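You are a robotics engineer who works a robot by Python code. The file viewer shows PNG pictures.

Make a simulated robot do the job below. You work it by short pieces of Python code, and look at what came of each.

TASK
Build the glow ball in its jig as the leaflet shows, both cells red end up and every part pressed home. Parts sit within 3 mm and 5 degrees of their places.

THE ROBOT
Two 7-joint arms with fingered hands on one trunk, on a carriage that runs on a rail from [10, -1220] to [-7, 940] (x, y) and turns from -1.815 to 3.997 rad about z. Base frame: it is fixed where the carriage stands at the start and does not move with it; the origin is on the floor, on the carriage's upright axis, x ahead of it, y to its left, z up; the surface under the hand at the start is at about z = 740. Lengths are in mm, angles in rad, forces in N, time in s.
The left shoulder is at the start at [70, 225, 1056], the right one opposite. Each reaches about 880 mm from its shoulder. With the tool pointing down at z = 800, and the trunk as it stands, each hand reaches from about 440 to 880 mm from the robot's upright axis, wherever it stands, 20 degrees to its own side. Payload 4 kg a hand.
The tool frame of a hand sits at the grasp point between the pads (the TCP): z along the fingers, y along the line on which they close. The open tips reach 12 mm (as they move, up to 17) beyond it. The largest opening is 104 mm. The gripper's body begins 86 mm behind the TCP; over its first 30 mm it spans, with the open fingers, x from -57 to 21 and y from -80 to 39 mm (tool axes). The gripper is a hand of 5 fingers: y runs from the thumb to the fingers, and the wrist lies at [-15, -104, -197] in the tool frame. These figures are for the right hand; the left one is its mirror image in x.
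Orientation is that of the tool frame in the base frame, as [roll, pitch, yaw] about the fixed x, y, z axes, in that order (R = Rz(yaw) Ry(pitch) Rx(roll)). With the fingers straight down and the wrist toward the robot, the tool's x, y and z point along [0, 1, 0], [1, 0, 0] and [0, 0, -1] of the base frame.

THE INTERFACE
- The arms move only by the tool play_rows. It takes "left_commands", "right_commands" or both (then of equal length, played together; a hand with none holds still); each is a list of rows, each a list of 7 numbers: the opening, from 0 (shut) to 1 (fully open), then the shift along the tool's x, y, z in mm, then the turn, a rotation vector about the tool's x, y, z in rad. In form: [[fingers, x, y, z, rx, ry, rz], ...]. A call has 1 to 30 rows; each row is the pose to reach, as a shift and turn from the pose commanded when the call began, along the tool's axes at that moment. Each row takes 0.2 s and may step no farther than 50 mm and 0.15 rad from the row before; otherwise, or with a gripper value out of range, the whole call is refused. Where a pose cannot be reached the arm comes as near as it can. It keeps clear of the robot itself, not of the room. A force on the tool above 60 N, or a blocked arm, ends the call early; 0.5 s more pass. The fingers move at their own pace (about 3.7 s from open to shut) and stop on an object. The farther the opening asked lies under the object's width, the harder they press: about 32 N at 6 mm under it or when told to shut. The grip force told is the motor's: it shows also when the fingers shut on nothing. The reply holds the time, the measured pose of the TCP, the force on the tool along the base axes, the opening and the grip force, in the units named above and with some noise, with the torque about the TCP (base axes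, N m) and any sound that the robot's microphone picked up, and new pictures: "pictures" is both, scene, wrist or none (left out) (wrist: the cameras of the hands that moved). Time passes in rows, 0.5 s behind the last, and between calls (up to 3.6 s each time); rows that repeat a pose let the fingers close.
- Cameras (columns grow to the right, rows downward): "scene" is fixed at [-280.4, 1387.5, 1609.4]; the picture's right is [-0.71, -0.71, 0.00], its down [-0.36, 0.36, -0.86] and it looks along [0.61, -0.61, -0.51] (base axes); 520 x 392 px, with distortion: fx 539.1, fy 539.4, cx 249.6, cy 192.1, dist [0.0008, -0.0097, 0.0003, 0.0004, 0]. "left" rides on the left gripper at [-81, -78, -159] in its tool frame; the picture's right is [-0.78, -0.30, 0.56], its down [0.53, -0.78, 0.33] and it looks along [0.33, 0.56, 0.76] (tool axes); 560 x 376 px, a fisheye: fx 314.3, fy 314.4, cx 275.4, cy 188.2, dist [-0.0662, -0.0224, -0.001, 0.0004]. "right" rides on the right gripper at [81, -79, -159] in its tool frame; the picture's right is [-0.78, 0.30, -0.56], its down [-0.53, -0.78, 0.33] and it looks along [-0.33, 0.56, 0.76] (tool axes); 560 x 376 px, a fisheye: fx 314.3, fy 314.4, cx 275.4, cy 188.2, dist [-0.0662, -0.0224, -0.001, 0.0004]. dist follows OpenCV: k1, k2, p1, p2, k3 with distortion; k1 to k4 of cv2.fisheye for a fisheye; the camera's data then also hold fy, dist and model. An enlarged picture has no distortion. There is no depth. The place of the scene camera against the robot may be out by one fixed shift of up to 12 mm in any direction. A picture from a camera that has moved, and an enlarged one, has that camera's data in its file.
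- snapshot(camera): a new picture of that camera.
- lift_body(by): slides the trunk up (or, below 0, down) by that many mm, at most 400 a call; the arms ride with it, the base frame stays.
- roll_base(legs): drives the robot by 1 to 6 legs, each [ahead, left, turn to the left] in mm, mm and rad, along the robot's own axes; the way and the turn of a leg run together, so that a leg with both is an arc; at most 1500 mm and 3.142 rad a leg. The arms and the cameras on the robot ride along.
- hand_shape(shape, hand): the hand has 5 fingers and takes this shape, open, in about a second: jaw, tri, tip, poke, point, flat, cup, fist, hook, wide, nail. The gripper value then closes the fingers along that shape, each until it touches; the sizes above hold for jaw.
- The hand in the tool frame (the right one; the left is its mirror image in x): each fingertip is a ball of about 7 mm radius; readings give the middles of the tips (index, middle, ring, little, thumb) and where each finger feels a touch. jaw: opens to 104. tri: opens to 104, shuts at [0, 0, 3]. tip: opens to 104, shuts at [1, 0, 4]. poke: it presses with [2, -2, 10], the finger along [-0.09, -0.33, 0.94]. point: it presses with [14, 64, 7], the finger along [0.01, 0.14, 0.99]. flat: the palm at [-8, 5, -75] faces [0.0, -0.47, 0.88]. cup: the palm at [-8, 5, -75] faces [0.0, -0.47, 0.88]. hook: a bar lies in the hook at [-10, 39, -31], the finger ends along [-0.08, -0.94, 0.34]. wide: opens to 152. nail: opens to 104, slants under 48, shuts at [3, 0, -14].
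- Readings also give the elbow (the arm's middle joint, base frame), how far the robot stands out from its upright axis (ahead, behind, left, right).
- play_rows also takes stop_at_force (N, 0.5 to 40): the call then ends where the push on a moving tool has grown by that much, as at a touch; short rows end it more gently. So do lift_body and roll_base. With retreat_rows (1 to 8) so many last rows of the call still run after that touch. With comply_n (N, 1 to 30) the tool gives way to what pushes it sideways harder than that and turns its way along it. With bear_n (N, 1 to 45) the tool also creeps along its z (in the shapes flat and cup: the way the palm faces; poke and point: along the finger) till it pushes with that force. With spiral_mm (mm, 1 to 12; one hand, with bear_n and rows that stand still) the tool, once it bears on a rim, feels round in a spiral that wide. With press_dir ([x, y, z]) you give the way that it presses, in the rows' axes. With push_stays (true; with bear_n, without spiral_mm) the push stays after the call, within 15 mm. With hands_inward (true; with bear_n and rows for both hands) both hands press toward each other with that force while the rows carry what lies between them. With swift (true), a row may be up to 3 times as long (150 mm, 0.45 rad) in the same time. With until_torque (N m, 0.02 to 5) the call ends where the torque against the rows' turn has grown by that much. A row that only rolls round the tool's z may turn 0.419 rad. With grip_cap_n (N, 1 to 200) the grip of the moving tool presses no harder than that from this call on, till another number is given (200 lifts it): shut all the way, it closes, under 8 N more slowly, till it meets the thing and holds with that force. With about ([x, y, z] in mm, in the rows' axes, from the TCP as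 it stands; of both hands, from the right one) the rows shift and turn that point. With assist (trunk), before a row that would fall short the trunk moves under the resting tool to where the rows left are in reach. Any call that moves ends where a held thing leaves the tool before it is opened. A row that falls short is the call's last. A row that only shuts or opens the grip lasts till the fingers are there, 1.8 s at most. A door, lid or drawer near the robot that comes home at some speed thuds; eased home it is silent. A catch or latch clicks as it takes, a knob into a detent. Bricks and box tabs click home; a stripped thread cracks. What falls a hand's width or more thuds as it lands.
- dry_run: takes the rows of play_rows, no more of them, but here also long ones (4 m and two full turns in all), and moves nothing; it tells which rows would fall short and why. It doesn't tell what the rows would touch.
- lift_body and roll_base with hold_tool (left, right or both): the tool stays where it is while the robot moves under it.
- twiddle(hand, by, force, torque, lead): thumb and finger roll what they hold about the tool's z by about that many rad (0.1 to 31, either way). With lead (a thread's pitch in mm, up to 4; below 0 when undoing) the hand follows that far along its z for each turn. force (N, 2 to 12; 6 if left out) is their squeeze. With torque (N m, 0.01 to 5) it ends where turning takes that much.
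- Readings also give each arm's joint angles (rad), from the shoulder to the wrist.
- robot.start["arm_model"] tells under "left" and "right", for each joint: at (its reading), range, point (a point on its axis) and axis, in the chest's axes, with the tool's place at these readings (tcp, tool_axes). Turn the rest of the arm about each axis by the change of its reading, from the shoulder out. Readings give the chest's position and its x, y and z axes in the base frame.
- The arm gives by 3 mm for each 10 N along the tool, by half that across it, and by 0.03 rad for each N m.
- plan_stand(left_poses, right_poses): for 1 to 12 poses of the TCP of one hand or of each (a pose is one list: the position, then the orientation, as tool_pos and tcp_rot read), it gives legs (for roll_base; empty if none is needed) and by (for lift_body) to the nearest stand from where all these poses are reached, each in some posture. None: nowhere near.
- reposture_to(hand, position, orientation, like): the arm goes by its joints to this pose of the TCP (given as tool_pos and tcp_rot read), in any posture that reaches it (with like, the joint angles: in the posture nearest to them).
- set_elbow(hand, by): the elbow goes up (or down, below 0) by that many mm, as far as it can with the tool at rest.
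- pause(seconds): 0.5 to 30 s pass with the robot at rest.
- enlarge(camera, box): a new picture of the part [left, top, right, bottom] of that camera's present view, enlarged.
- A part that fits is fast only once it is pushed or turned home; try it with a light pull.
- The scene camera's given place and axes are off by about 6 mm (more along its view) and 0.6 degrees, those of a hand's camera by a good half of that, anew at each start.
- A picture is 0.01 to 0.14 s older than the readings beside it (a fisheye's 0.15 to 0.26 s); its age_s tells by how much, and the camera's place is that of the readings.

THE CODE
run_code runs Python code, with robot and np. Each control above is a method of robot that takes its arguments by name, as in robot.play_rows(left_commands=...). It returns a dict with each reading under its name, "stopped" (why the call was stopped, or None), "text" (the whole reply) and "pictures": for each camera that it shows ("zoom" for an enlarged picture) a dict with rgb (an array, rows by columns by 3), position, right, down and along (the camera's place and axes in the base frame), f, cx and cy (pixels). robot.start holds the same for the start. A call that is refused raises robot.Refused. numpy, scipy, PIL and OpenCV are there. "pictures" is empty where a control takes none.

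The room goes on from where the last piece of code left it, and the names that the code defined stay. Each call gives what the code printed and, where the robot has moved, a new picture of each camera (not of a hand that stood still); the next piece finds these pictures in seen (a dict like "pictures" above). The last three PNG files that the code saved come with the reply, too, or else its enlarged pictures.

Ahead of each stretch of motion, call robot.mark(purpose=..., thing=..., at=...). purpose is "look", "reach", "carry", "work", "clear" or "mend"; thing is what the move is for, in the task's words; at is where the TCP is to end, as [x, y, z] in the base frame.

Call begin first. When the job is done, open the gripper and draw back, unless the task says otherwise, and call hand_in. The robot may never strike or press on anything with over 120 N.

Request:
begin()

```text
The code runs in /workdir/runs/start0.
clock: 0.0
left_tool_pos: [348.7, 435.6, 1015.4]
left_tcp_rot: [3.141, 0.001, 1.568]
left_contact_force: [-0.5, -0.5, 0.7]
left_torque: [0.01, 0.01, 0.0]
left_opening: 103.5
left_gripper_force: 0.1
left_shape: jaw
left_fingertips: [[-6.2, 58.1, 3.6], [10.3, 59.3, 4.6], [28.4, 59.2, 0.0], [43.4, 57.4, -19.3], [-0.5, -58.8, 2.1]]
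left_joint angles: [-0.298, 1.279, 1.134, 2.234, 1.539, -1.806, 0.407]
left_elbow: [52.9, 556.0, 976.5]
right_tool_pos: [519.9, 12.3, 1076.2]
right_tcp_rot: [-3.139, 0.0, 1.571]
right_contact_force: [-0.3, 0.8, 0.5]
right_torque: [0.01, 0.01, 0.03]
right_opening: 103.7
right_gripper_force: 0.2
right_shape: jaw
right_fingertips: [[5.8, 57.8, 3.8], [-10.7, 59.1, 4.6], [-28.8, 58.7, 0.2], [-43.4, 57.4, -18.5], [-0.3, -59.0, 2.1]]
right_joint angles: [1.991, 0.309, -1.403, 1.703, -1.772, 1.693, -1.777]
right_elbow: [369.6, -311.8, 1191.3]
trunk travel left (down, up): [-551.0, 389.0]
robot x, y, heading: [1.8, -0.6, -0.001]
stands out: [597.0, 228.0, 1161.0, 1441.0]
chest position: [-0.6, 0.4, 1055.4]
chest axes: [[1.0, 0.0, 0.0], [0.0, 1.0, 0.0], [0.0, 0.0, 1.0]]
at 0 s; pictures: scene, right, left
```

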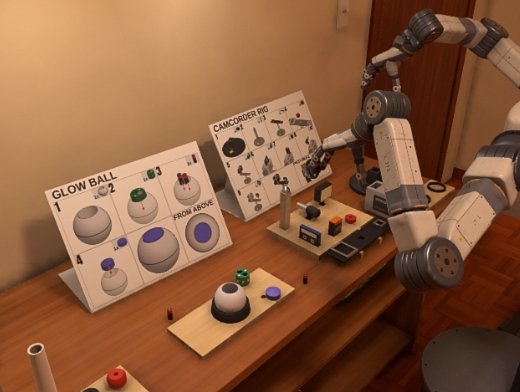

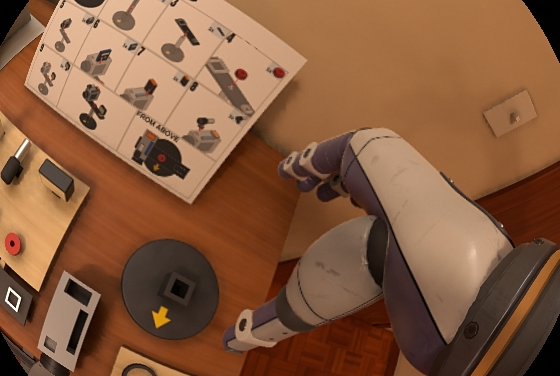

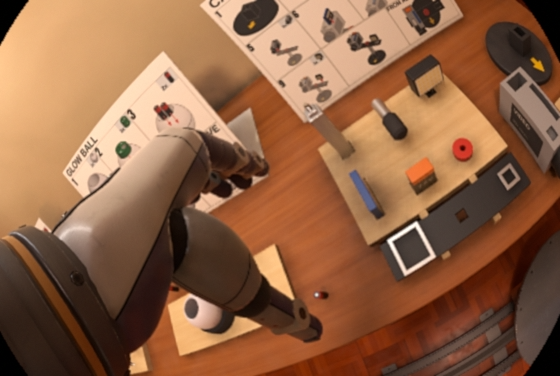

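```python
from PIL import Image
import json
def sv(p,name):
    Image.fromarray(np.asarray(p['rgb']).astype(np.uint8)).save(name)
r=robot.enlarge(camera='scene',box=[40,135,240,315]); z1=r['pictures']['zoom']; sv(z1,'a.png')
print(r['text']); print({k:v for k,v in z1.items() if k!='rgb'}, z1['rgb'].shape)
r=robot.enlarge(camera='scene',box=[155,255,320,365]); z2=r['pictures']['zoom']; sv(z2,'b.png')
print({k:v for k,v in z2.items() if k!='rgb'}, z2['rgb'].shape)
print(robot.start.keys())
print(robot.start['arm_model'])
```

```text
2.18 times; it has an f, cx and cy of its own
{'position': array([-280.4, 1387.5, 1609.4]), 'right': array([-0.7069, -0.7073,  0.    ]), 'down': array([-0.3591,  0.3589, -0.8616]), 'along': array([ 0.6094, -0.609 , -0.5077]), 'f': 1173.0, 'cx': 498.6, 'cy': 124.2, 'age_s': 0.045} (392, 520, 3)
{'position': array([-280.4, 1387.5, 1609.4]), 'right': array([-0.7069, -0.7073,  0.    ]), 'down': array([-0.3591,  0.3589, -0.8616]), 'along': array([ 0.6094, -0.609 , -0.5077]), 'f': 1698.9, 'cx': 298.0, 'cy': -175.5, 'age_s': 0.045} (392, 520, 3)
dict_keys(['stopped', 'text', 'clock', 'left_tool_pos', 'left_tcp_rot', 'left_contact_force', 'left_torque', 'left_opening', 'left_gripper_force', 'left_shape', 'left_fingertips', 'left_joint angles', 'left_elbow', 'right_tool_pos', 'right_tcp_rot', 'right_contact_force', 'right_torque', 'right_opening', 'right_gripper_force', 'right_shape', 'right_fingertips', 'right_joint angles', 'right_elbow', 'trunk travel left (down, up)', 'robot x, y, heading', 'stands out', 'chest position', 'chest axes', 'pictures', 'arm_model'])
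{'left': {'at': [-0.29915, 1.2788, 1.13377, 2.23472, 1.53938, -1.80659, 0.40614], 'range': [[-1.15192, 2.96706], [-0.40143, 2.56563], [-2.56563, 2.56563], [0.03491, 2.51327], [-2.86234, 2.86234], [-2.00713, 2.00713], [-3.00197, 3.00197]], 'point': [[70.0, 155.0, 0.0], [70.0, 225.0, 0.0], [61.3, 322.7, -28.1], [54.3, 555.8, -79.4], [119.7, 534.7, -0.9], [244.3, 451.0, 156.7], [277.4, 450.9, 112.8]], 'axis': [[0.0, -1.0, 0.0], [0.9556, 0.0, -0.2947], [0.0848, -0.9577, 0.2751], [0.7463, -0.1218, -0.6544], [-0.5722, 0.3848, -0.7242], [-0.3165, -0.9183, -0.2379], [-0.602, 0.0006, 0.7985]], 'slides': [False, False, False, False, False, False, False], 'tcp': [348.7, 435.9, -40.6], 'tool_axes': [[0.0011, 1.0, 0.0001], [1.0, -0.0011, 0.0002], [0.0002, 0.0001, -1.0]]}, 'right': {'at': [1.99055, 0.30962, -1.40377, 1.70414, -1.77168, 1.69314, -1.77727], 'range': [[-1.15192, 2.96706], [-0.40143, 2.56563], [-2.56563, 2.56563], [0.03491, 2.51327], [-2.86234, 2.86234], [-2.00713, 2.00713], [-3.00197, 3.00197]], 'point': [[70.0, -155.0, 0.0], [70.0, -225.0, 0.0], [158.7, -256.1, 39.6], [369.8, -309.8, 137.5], [396.7, -213.9, 168.4], [416.2, -2.5, 216.3], [449.2, -2.5, 172.4]], 'axis': [[0.0, -1.0, 0.0], [0.4076, 0.0, -0.9132], [0.8697, -0.3048, 0.3882], [-0.4482, -0.1583, 0.8798], [0.0892, 0.9714, 0.2202], [-0.7822, 0.2052, -0.5883], [0.6011, 0.0002, -0.7992]], 'slides': [False, False, False, False, False, False, False], 'tcp': [520.4, 12.5, 19.0], 'tool_axes': [[0.0, 1.0, 0.0003], [1.0, 0.0, -0.0009], [-0.0009, 0.0003, -1.0]]}}
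at 0 s; pictures: a.png, b.png
```

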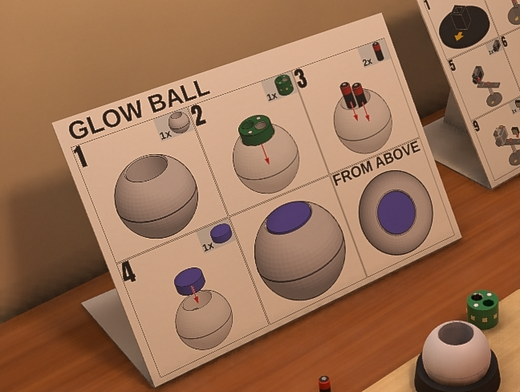

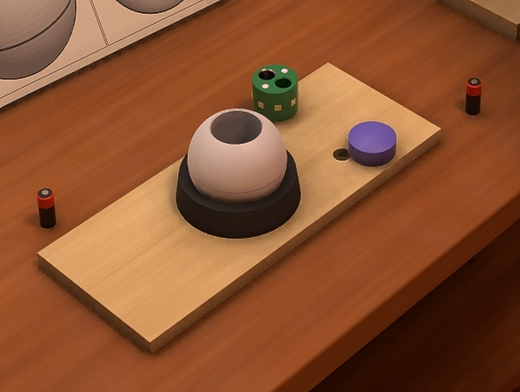

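```python
def big(p,name,s=2):
    im=Image.fromarray(np.asarray(p['rgb']).astype(np.uint8)); im=im.resize((int(im.width*s),int(im.height*s)),Image.LANCZOS); im.save(name)
def zoom(cam,box,name=None,s=2):
    r=robot.enlarge(camera=cam,box=box); z=r['pictures']['zoom']
    if name: big(z,name,s)
    return z
za=zoom('scene',[105,160,192,226],'a.png')
zb=zoom('scene',[150,150,237,216],'b.png')
zc=zoom('scene',[70,225,182,309],'c.png')
```

```text
at 0 s; pictures: a.png, b.png, c.png
```

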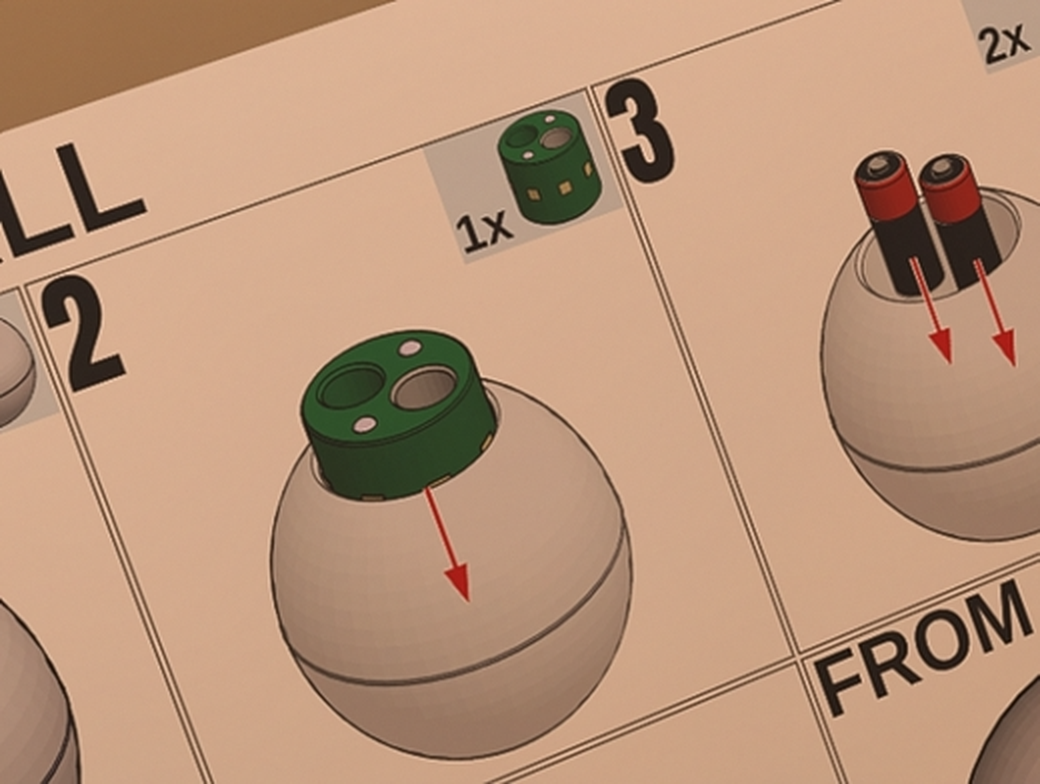

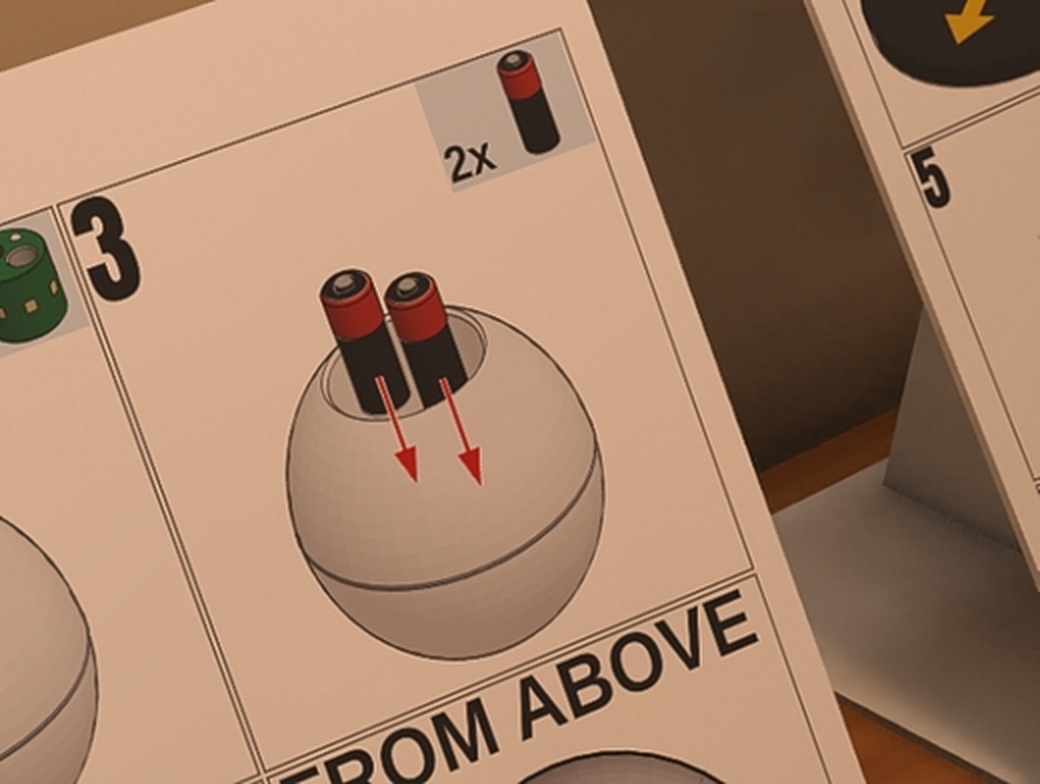

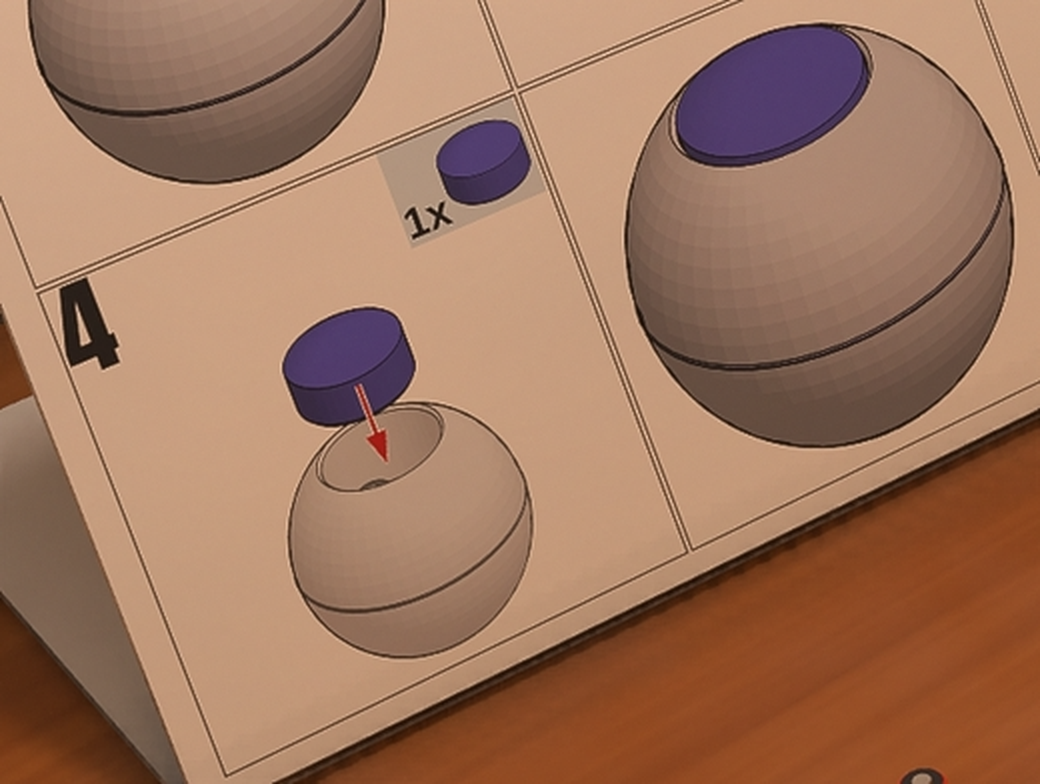

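```python
za=zoom('scene',[200,260,287,326],'a.png')
zb=zoom('scene',[240,250,327,316],'b.png')
zc=zoom('scene',[150,290,237,356],'c.png')
```

```text
at 0 s; pictures: a.png, b.png, c.png
```

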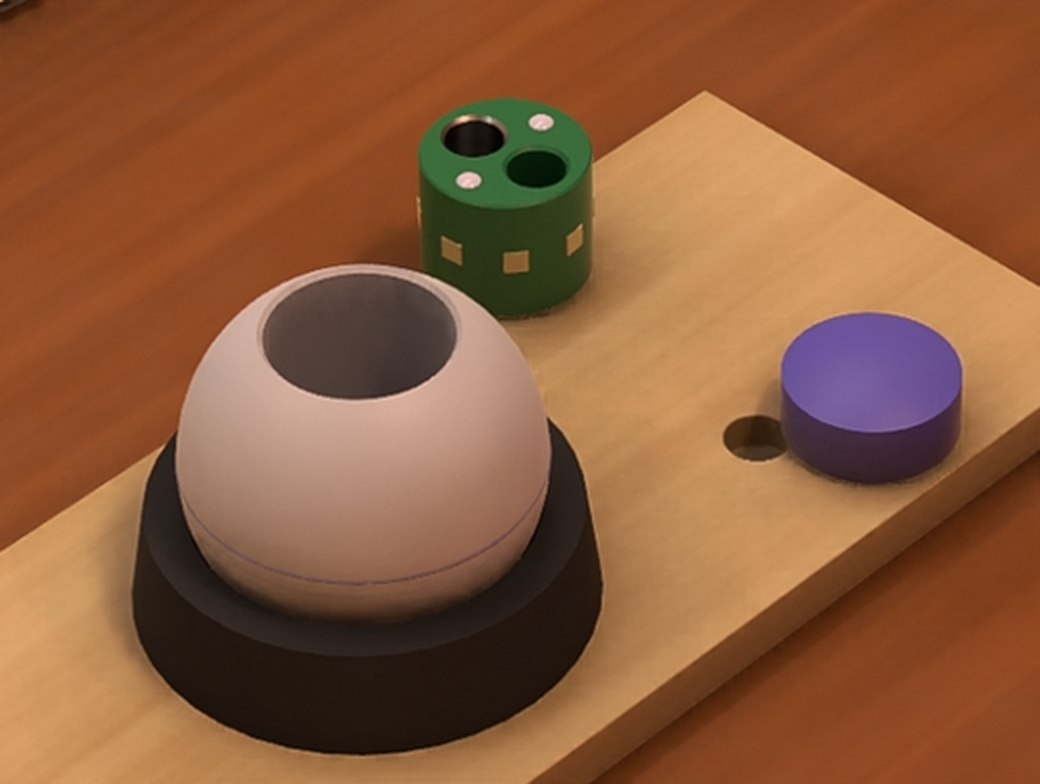

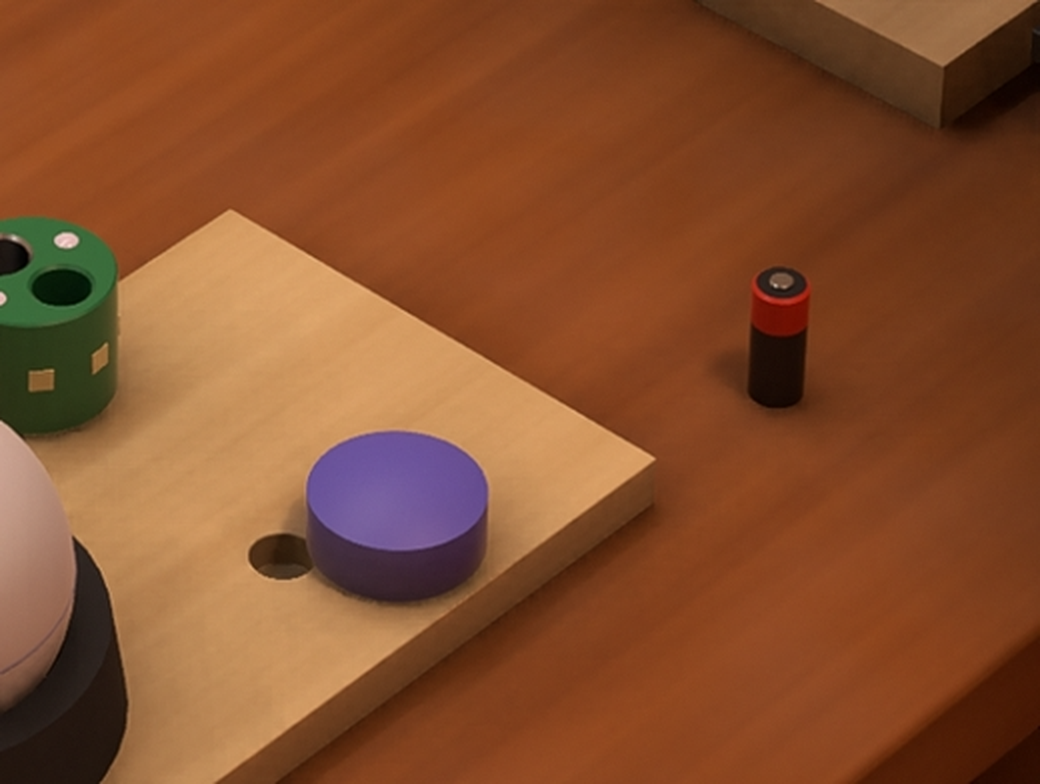

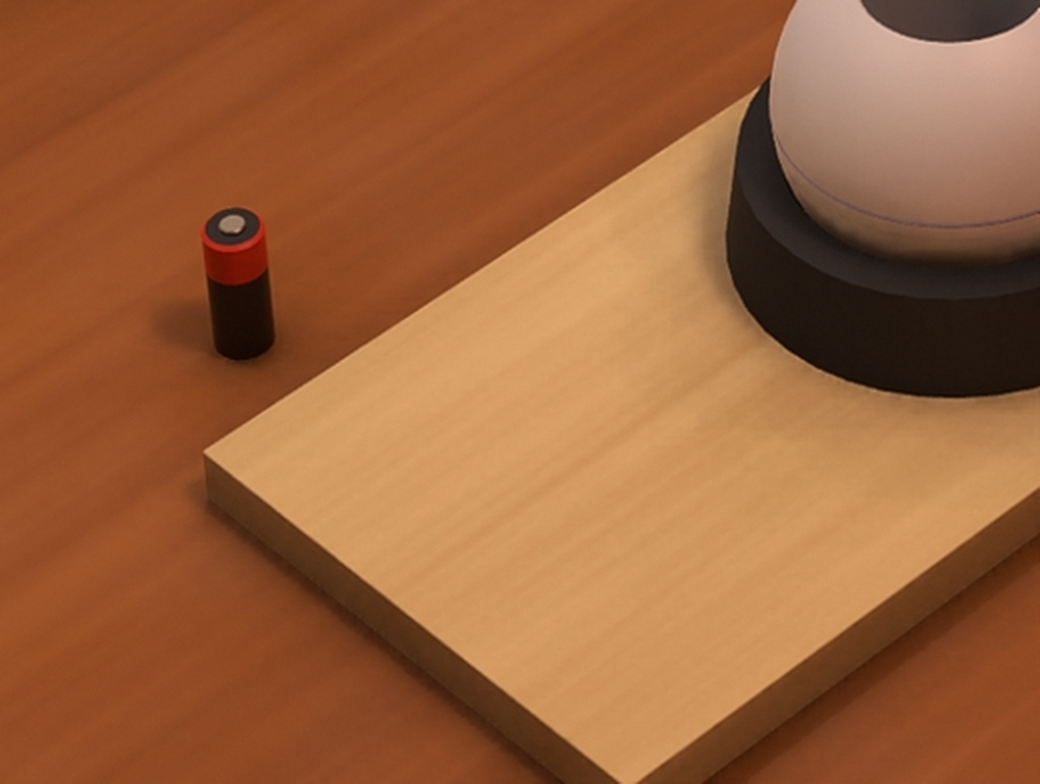

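```python
import cv2
from scipy.spatial.transform import Rotation as Rot
def ray(p,u,v):
    if 'dist' in p and p.get('dist') is not None and np.any(np.array(p['dist'])!=0):
        K=np.array([[p['f'],0,p['cx']],[0,p.get('fy',p['f']),p['cy']],[0,0,1.]])
        pt=np.array([[[u,v]]],dtype=float)
        if 'fish' in str(p.get('model','')):
            x,y=cv2.fisheye.undistortPoints(pt,K,np.array(p['dist'],float))[0,0]
        else:
            x,y=cv2.undistortPoints(pt,K,np.array(p['dist'],float))[0,0]
    else:
        x=(u-p['cx'])/p['f']; y=(v-p['cy'])/p['f']
    d=x*np.array(p['right'])+y*np.array(p['down'])+np.array(p['along'])
    return np.array(p['position'],float), d/np.linalg.norm(d)
def onz(p,u,v,z):
    o,d=ray(p,u,v); return o+d*(z-o[2])/d[2]
def U(u,s=2): return (u+0.5)/s-0.5
def onz2(p,u,v,z,s=2): return onz(p,U(u,s),U(v,s),z)
def proj(p,X):
    X=np.atleast_2d(np.array(X,float))-np.array(p['position'])
    c=np.stack([X@np.array(p['right']),X@np.array(p['down']),X@np.array(p['along'])],1)
    if 'dist' in p and p.get('dist') is not None and np.any(np.array(p['dist'])!=0):
        K=np.array([[p['f'],0,p['cx']],[0,p.get('fy',p['f']),p['cy']],[0,0,1.]])
        if 'fish' in str(p.get('model','')):
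            uv=cv2.fisheye.projectPoints(c[None],np.zeros(3),np.zeros(3),K,np.array(p['dist'],float))[0][0]
        else:
            uv=cv2.projectPoints(c,np.zeros(3),np.zeros(3),K,np.array(p['dist'],float))[0][:,0]
        return uv
    return np.stack([p['cx']+p['f']*c[:,0]/c[:,2],p['cy']+p['f']*c[:,1]/c[:,2]],1)
np.set_printoptions(precision=2,suppress=True,linewidth=150)
SA,SB,SC=za,zb,zc
print('cell1 base',onz2(zb,776,390,740),'cell2 base',onz2(zc,243,337,740))
print('board corner bottom',onz2(zb,653,506,740), onz2(zc,208,500,740))
for z in (750,752,754): print(z,onz2(zb,655,460,z),onz2(zc,204,454,z),onz2(zb,230,210,z))
print('cap',onz2(za,870,422,752),[onz2(za,871,372,z) for z in (764,766,768)])
print('core',onz2(za,507,262,752),[onz2(za,505,152,z) for z in (778,780,782)])
print('jig',onz2(za,368,595,752),[onz2(za,360,335,z) for z in (820,825,830,835)])
pl=robot.start['pictures']['left']; print({k:v for k,v in pl.items() if k!='rgb'})
zl=zoom('left',[150,230,370,376],'a.png')
print({k:v for k,v in zl.items() if k!='rgb'})
big(robot.start['pictures']['scene'],'b.png')
```

```text
cell1 base [354.22 559.78 740.  ] cell2 base [491.11 871.83 740.  ]
board corner bottom [348.61 605.23 740.  ] [461.71 902.73 740.  ]
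750 [350.24 603.37 750.  ] [463.02 901.69 750.  ] [467.28 606.43 750.  ]
752 [348.77 605.19 752.  ] [461.29 902.82 752.  ] [465.54 608.25 752.  ]
754 [347.31 607.02 754.  ] [459.56 903.95 754.  ] [463.8  610.07 754.  ]
cap [369.39 660.14 752.  ] [array([370.19, 659.37, 764.  ]), array([368.65, 661.09, 766.  ]), array([367.11, 662.81, 768.  ])]
core [455.49 677.08 752.  ] [array([458.13, 674.83, 778.  ]), array([456.36, 676.54, 780.  ]), array([454.58, 678.25, 782.  ])]
jig [403.99 764.76 752.  ] [array([401.55, 767.44, 820.  ]), array([397.23, 771.37, 825.  ]), array([392.91, 775.29, 830.  ]), array([388.6 , 779.22, 835.  ])]
{'position': array([ 269.7,  353.4, 1175.7]), 'right': array([-0.3 , -0.78, -0.56]), 'down': array([-0.78,  0.54, -0.33]), 'along': array([ 0.56,  0.33, -0.76]), 'f': 314.3, 'cx': 275.4, 'cy': 188.2, 'fy': 314.4, 'dist': array([-0.07, -0.02, -0.  ,  0.  ]), 'model': 'fisheye', 'age_s': 0.18}
{'position': array([ 269.7,  353.4, 1175.7]), 'right': array([-0.3 , -0.78, -0.56]), 'down': array([-0.78,  0.54, -0.33]), 'along': array([ 0.56,  0.33, -0.76]), 'f': 625.9, 'cx': 324.9, 'cy': -5.7, 'age_s': 0.18}
at 0 s; pictures: a.png, b.png
```

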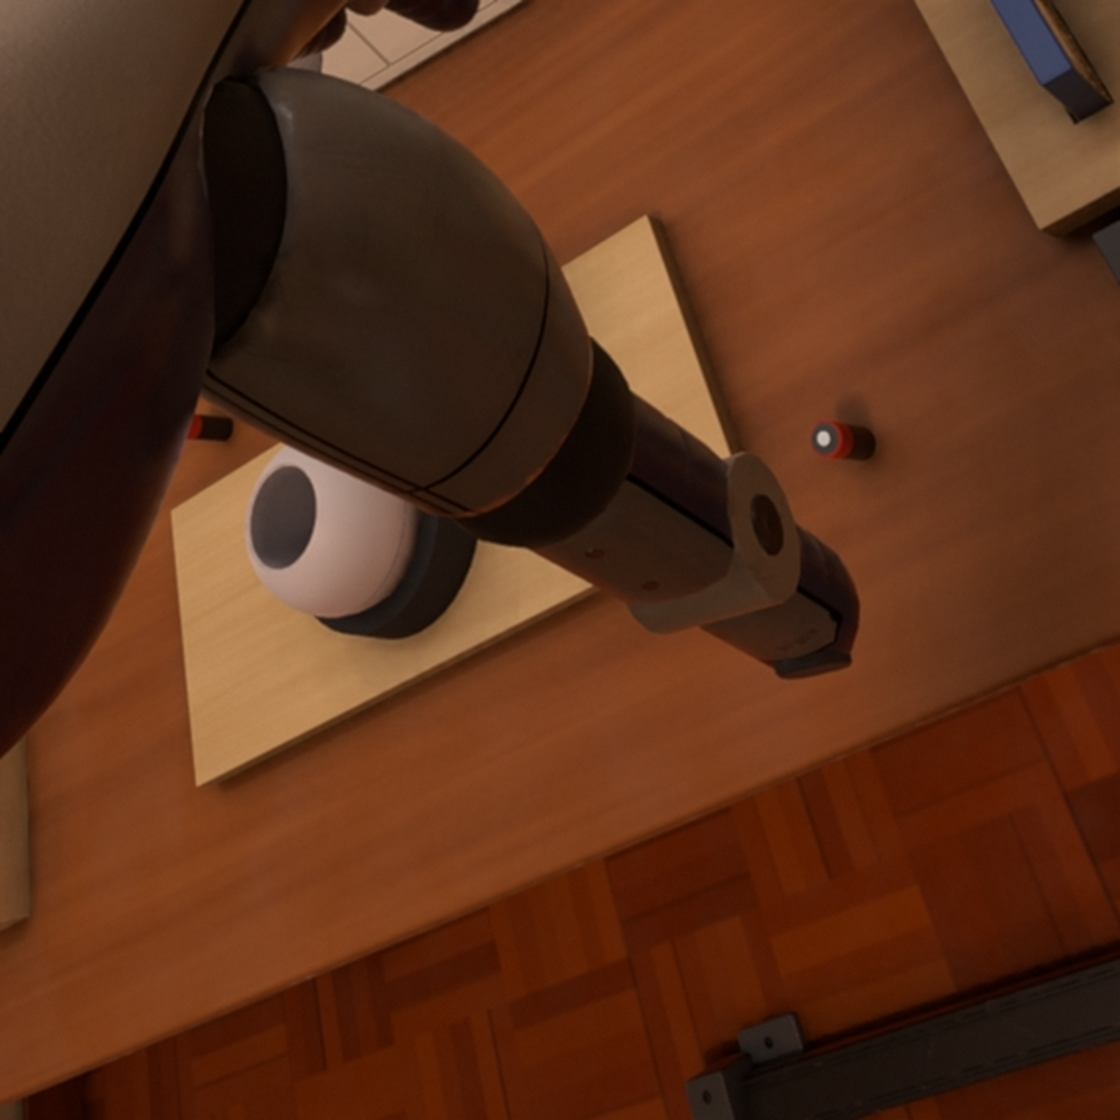

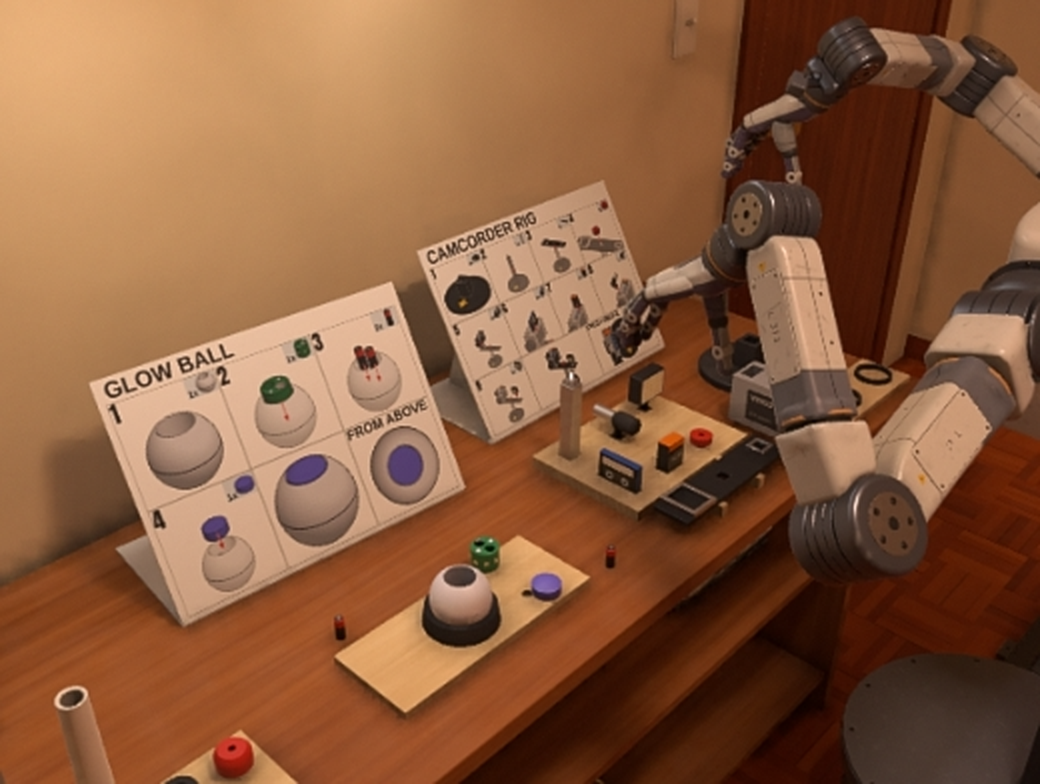

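```python
def tri(rays):
    A=np.zeros((3,3)); b=np.zeros(3)
    for o,d in rays:
        M=np.eye(3)-np.outer(d,d); A+=M; b+=M@o
    X=np.linalg.solve(A,b)
    return X,[float(np.linalg.norm(np.cross(X-o,d))) for o,d in rays]
def r2(p,u,v,s=2): return ray(p,U(u,s),U(v,s))
L0=zl
print('cell1 top',tri([r2(SB,782,280),r2(zl,824,438)]))
print('corner',tri([r2(SB,230,210),r2(zl,648,215)]))
print('corner',tri([r2(SC,204,454),r2(zl,171,511)]))
print('ball top',tri([r2(SA,360,335),r2(zl,283,516)]))
def width(p,X,px,s=2):
    return px/s*((np.array(X)-p['position'])@p['along'])/p['f']
print('ball d',width(SA,[403,765,790],375),'bore',width(SA,[403,765,818],194),'chamf',width(SA,[403,765,818],208),'core',width(SA,[456,676,780],174),'cap',width(SA,[369,660,765],182),'cell',width(SB,[354,560,770],58),'corehole',width(SA,[456,676,780],60),'jig',width(SA,[403,765,752],470))
print([onz2(SB,781,284,z) for z in (768,770,772)])
print([onz2(SC,233,227,z) for z in (768,770,772)])
print('holes',onz2(SA,474,136,780),onz2(SA,537,167,780))
for k,(u,v) in dict(l1=(188,626),l2=(465,488),l3=(116,549)).items():
    print(k,onz2(robot.start['pictures']['scene'],u,v,740))
for z in (900,930,960,990): print(z,onz2(robot.start['pictures']['scene'],90,381,z),onz2(robot.start['pictures']['scene'],391,282,z),onz2(robot.start['pictures']['scene'],72,698,z),onz2(robot.start['pictures']['scene'],571,372,z))
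print(onz2(robot.start['pictures']['scene'],569,455,752))
print(robot.start['text'])
```

```text
cell1 top (array([373.04, 539.39, 748.32]), [2.512680382741829, 2.512680382741639])
corner (array([491.22, 586.63, 729.68]), [4.883396024096564, 4.883396024096545])
corner (array([482.98, 893.4 , 737.58]), [7.081788708498507, 7.081788708498349])
ball top (array([425.35, 750.67, 800.27]), [5.240612438819008, 5.240612438818806])
ball d 71.00408514096394 bore 36.30178886041132 chamf 38.92150558229668 core 35.43609035444146 cap 36.051112814902794 cell 11.92005773865268 corehole 12.219341501531538 jig 90.40885272238546
[array([354.6, 560. , 768. ]), array([353.09, 561.97, 770.  ]), array([351.59, 563.93, 772.  ])]
[array([490.97, 871.68, 768.  ]), array([489.14, 872.9 , 770.  ]), array([487.3 , 874.13, 772.  ])]
holes [464.51 677.43 780.  ] [448.34 675.29 780.  ]
l1 [630.08 985.11 740.  ]
l2 [600.16 574.56 740.  ]
l3 [816.88 975.86 740.  ]
900 [955.67 907.73 900.  ] [910.99 434.46 900.  ] [ 454.94 1177.9   900.  ] [527.85 446.5  900.  ]
930 [903.39 928.02 930.  ] [860.61 474.77 930.  ] [ 423.85 1186.76  930.  ] [493.67 486.29 930.  ]
960 [851.12 948.31 960.  ] [810.23 515.07 960.  ] [ 392.75 1195.63  960.  ] [459.49 526.09 960.  ]
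990 [798.85 968.6  990.  ] [759.85 555.37 990.  ] [ 361.65 1204.49  990.  ] [425.31 565.88 990.  ]
[541.62 427.87 752.  ]
clock: 0.0
left_tool_pos: [348.7, 435.6, 1015.4]
left_tcp_rot: [3.141, 0.001, 1.568]
left_contact_force: [-0.5, -0.5, 0.7]
left_torque: [0.01, 0.01, 0.0]
left_opening: 103.5
left_gripper_force: 0.1
left_shape: jaw
left_fingertips: [[-6.2, 58.1, 3.6], [10.3, 59.3, 4.6], [28.4, 59.2, 0.0], [43.4, 57.4, -19.3], [-0.5, -58.8, 2.1]]
left_joint angles: [-0.298, 1.279, 1.134, 2.234, 1.539, -1.806, 0.407]
left_elbow: [52.9, 556.0, 976.5]
right_tool_pos: [519.9, 12.3, 1076.2]
right_tcp_rot: [-3.139, 0.0, 1.571]
right_contact_force: [-0.3, 0.8, 0.5]
right_torque: [0.01, 0.01, 0.03]
right_opening: 103.7
right_gripper_force: 0.2
right_shape: jaw
right_fingertips: [[5.8, 57.8, 3.8], [-10.7, 59.1, 4.6], [-28.8, 58.7, 0.2], [-43.4, 57.4, -18.5], [-0.3, -59.0, 2.1]]
right_joint angles: [1.991, 0.309, -1.403, 1.703, -1.772, 1.693, -1.777]
right_elbow: [369.6, -311.8, 1191.3]
trunk travel left (down, up): [-551.0, 389.0]
robot x, y, heading: [1.8, -0.6, -0.001]
stands out: [597.0, 228.0, 1161.0, 1441.0]
chest position: [-0.6, 0.4, 1055.4]
chest axes: [[1.0, 0.0, 0.0], [0.0, 1.0, 0.0], [0.0, 0.0, 1.0]]
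at 0 s; pictures: none, as the robot has not moved
```

```python
# mosaic of the leaflet in a virtual undistorted picture
Fv=3234.; 
tiles=[]
for x0 in (40,110,160):
    for y0 in (135,190,245):
        tiles.append(zoom('scene',[x0,y0,x0+87,y0+66]))
cn=np.array([[52,122],[382,13],[461,237],[156,387]],float)
cnn=(cn-[z1['cx'],z1['cy']])/z1['f']
W,H=1680,1188
Hm=cv2.getPerspectiveTransform(cnn.astype(np.float32),np.array([[0,0],[W,0],[W,H],[0,H]],np.float32))
acc=np.zeros((H,W,3)); wt=np.zeros((H,W))
for t in tiles:
    Ki=np.array([[1/t['f'],0,-t['cx']/t['f']],[0,1/t['f'],-t['cy']/t['f']],[0,0,1]])
    acc+=cv2.warpPerspective(t['rgb'].astype(np.float32),Hm@Ki,(W,H),flags=cv2.INTER_LINEAR)
    wt+=cv2.warpPerspective(np.ones(t['rgb'].shape[:2],np.float32),Hm@Ki,(W,H),flags=cv2.INTER_LINEAR)
leaf=(acc/np.maximum(wt,1e-3)[...,None]).clip(0,255).astype(np.uint8)
Image.fromarray(leaf).save('a.png')
Image.fromarray(leaf[120:660,560:1660]).resize((1650,810),Image.LANCZOS).save('b.png')
Image.fromarray(leaf[640:1180,20:1120]).resize((1650,810),Image.LANCZOS).save('c.png')
```

```text
at 0 s; pictures: a.png, b.png, c.png
```

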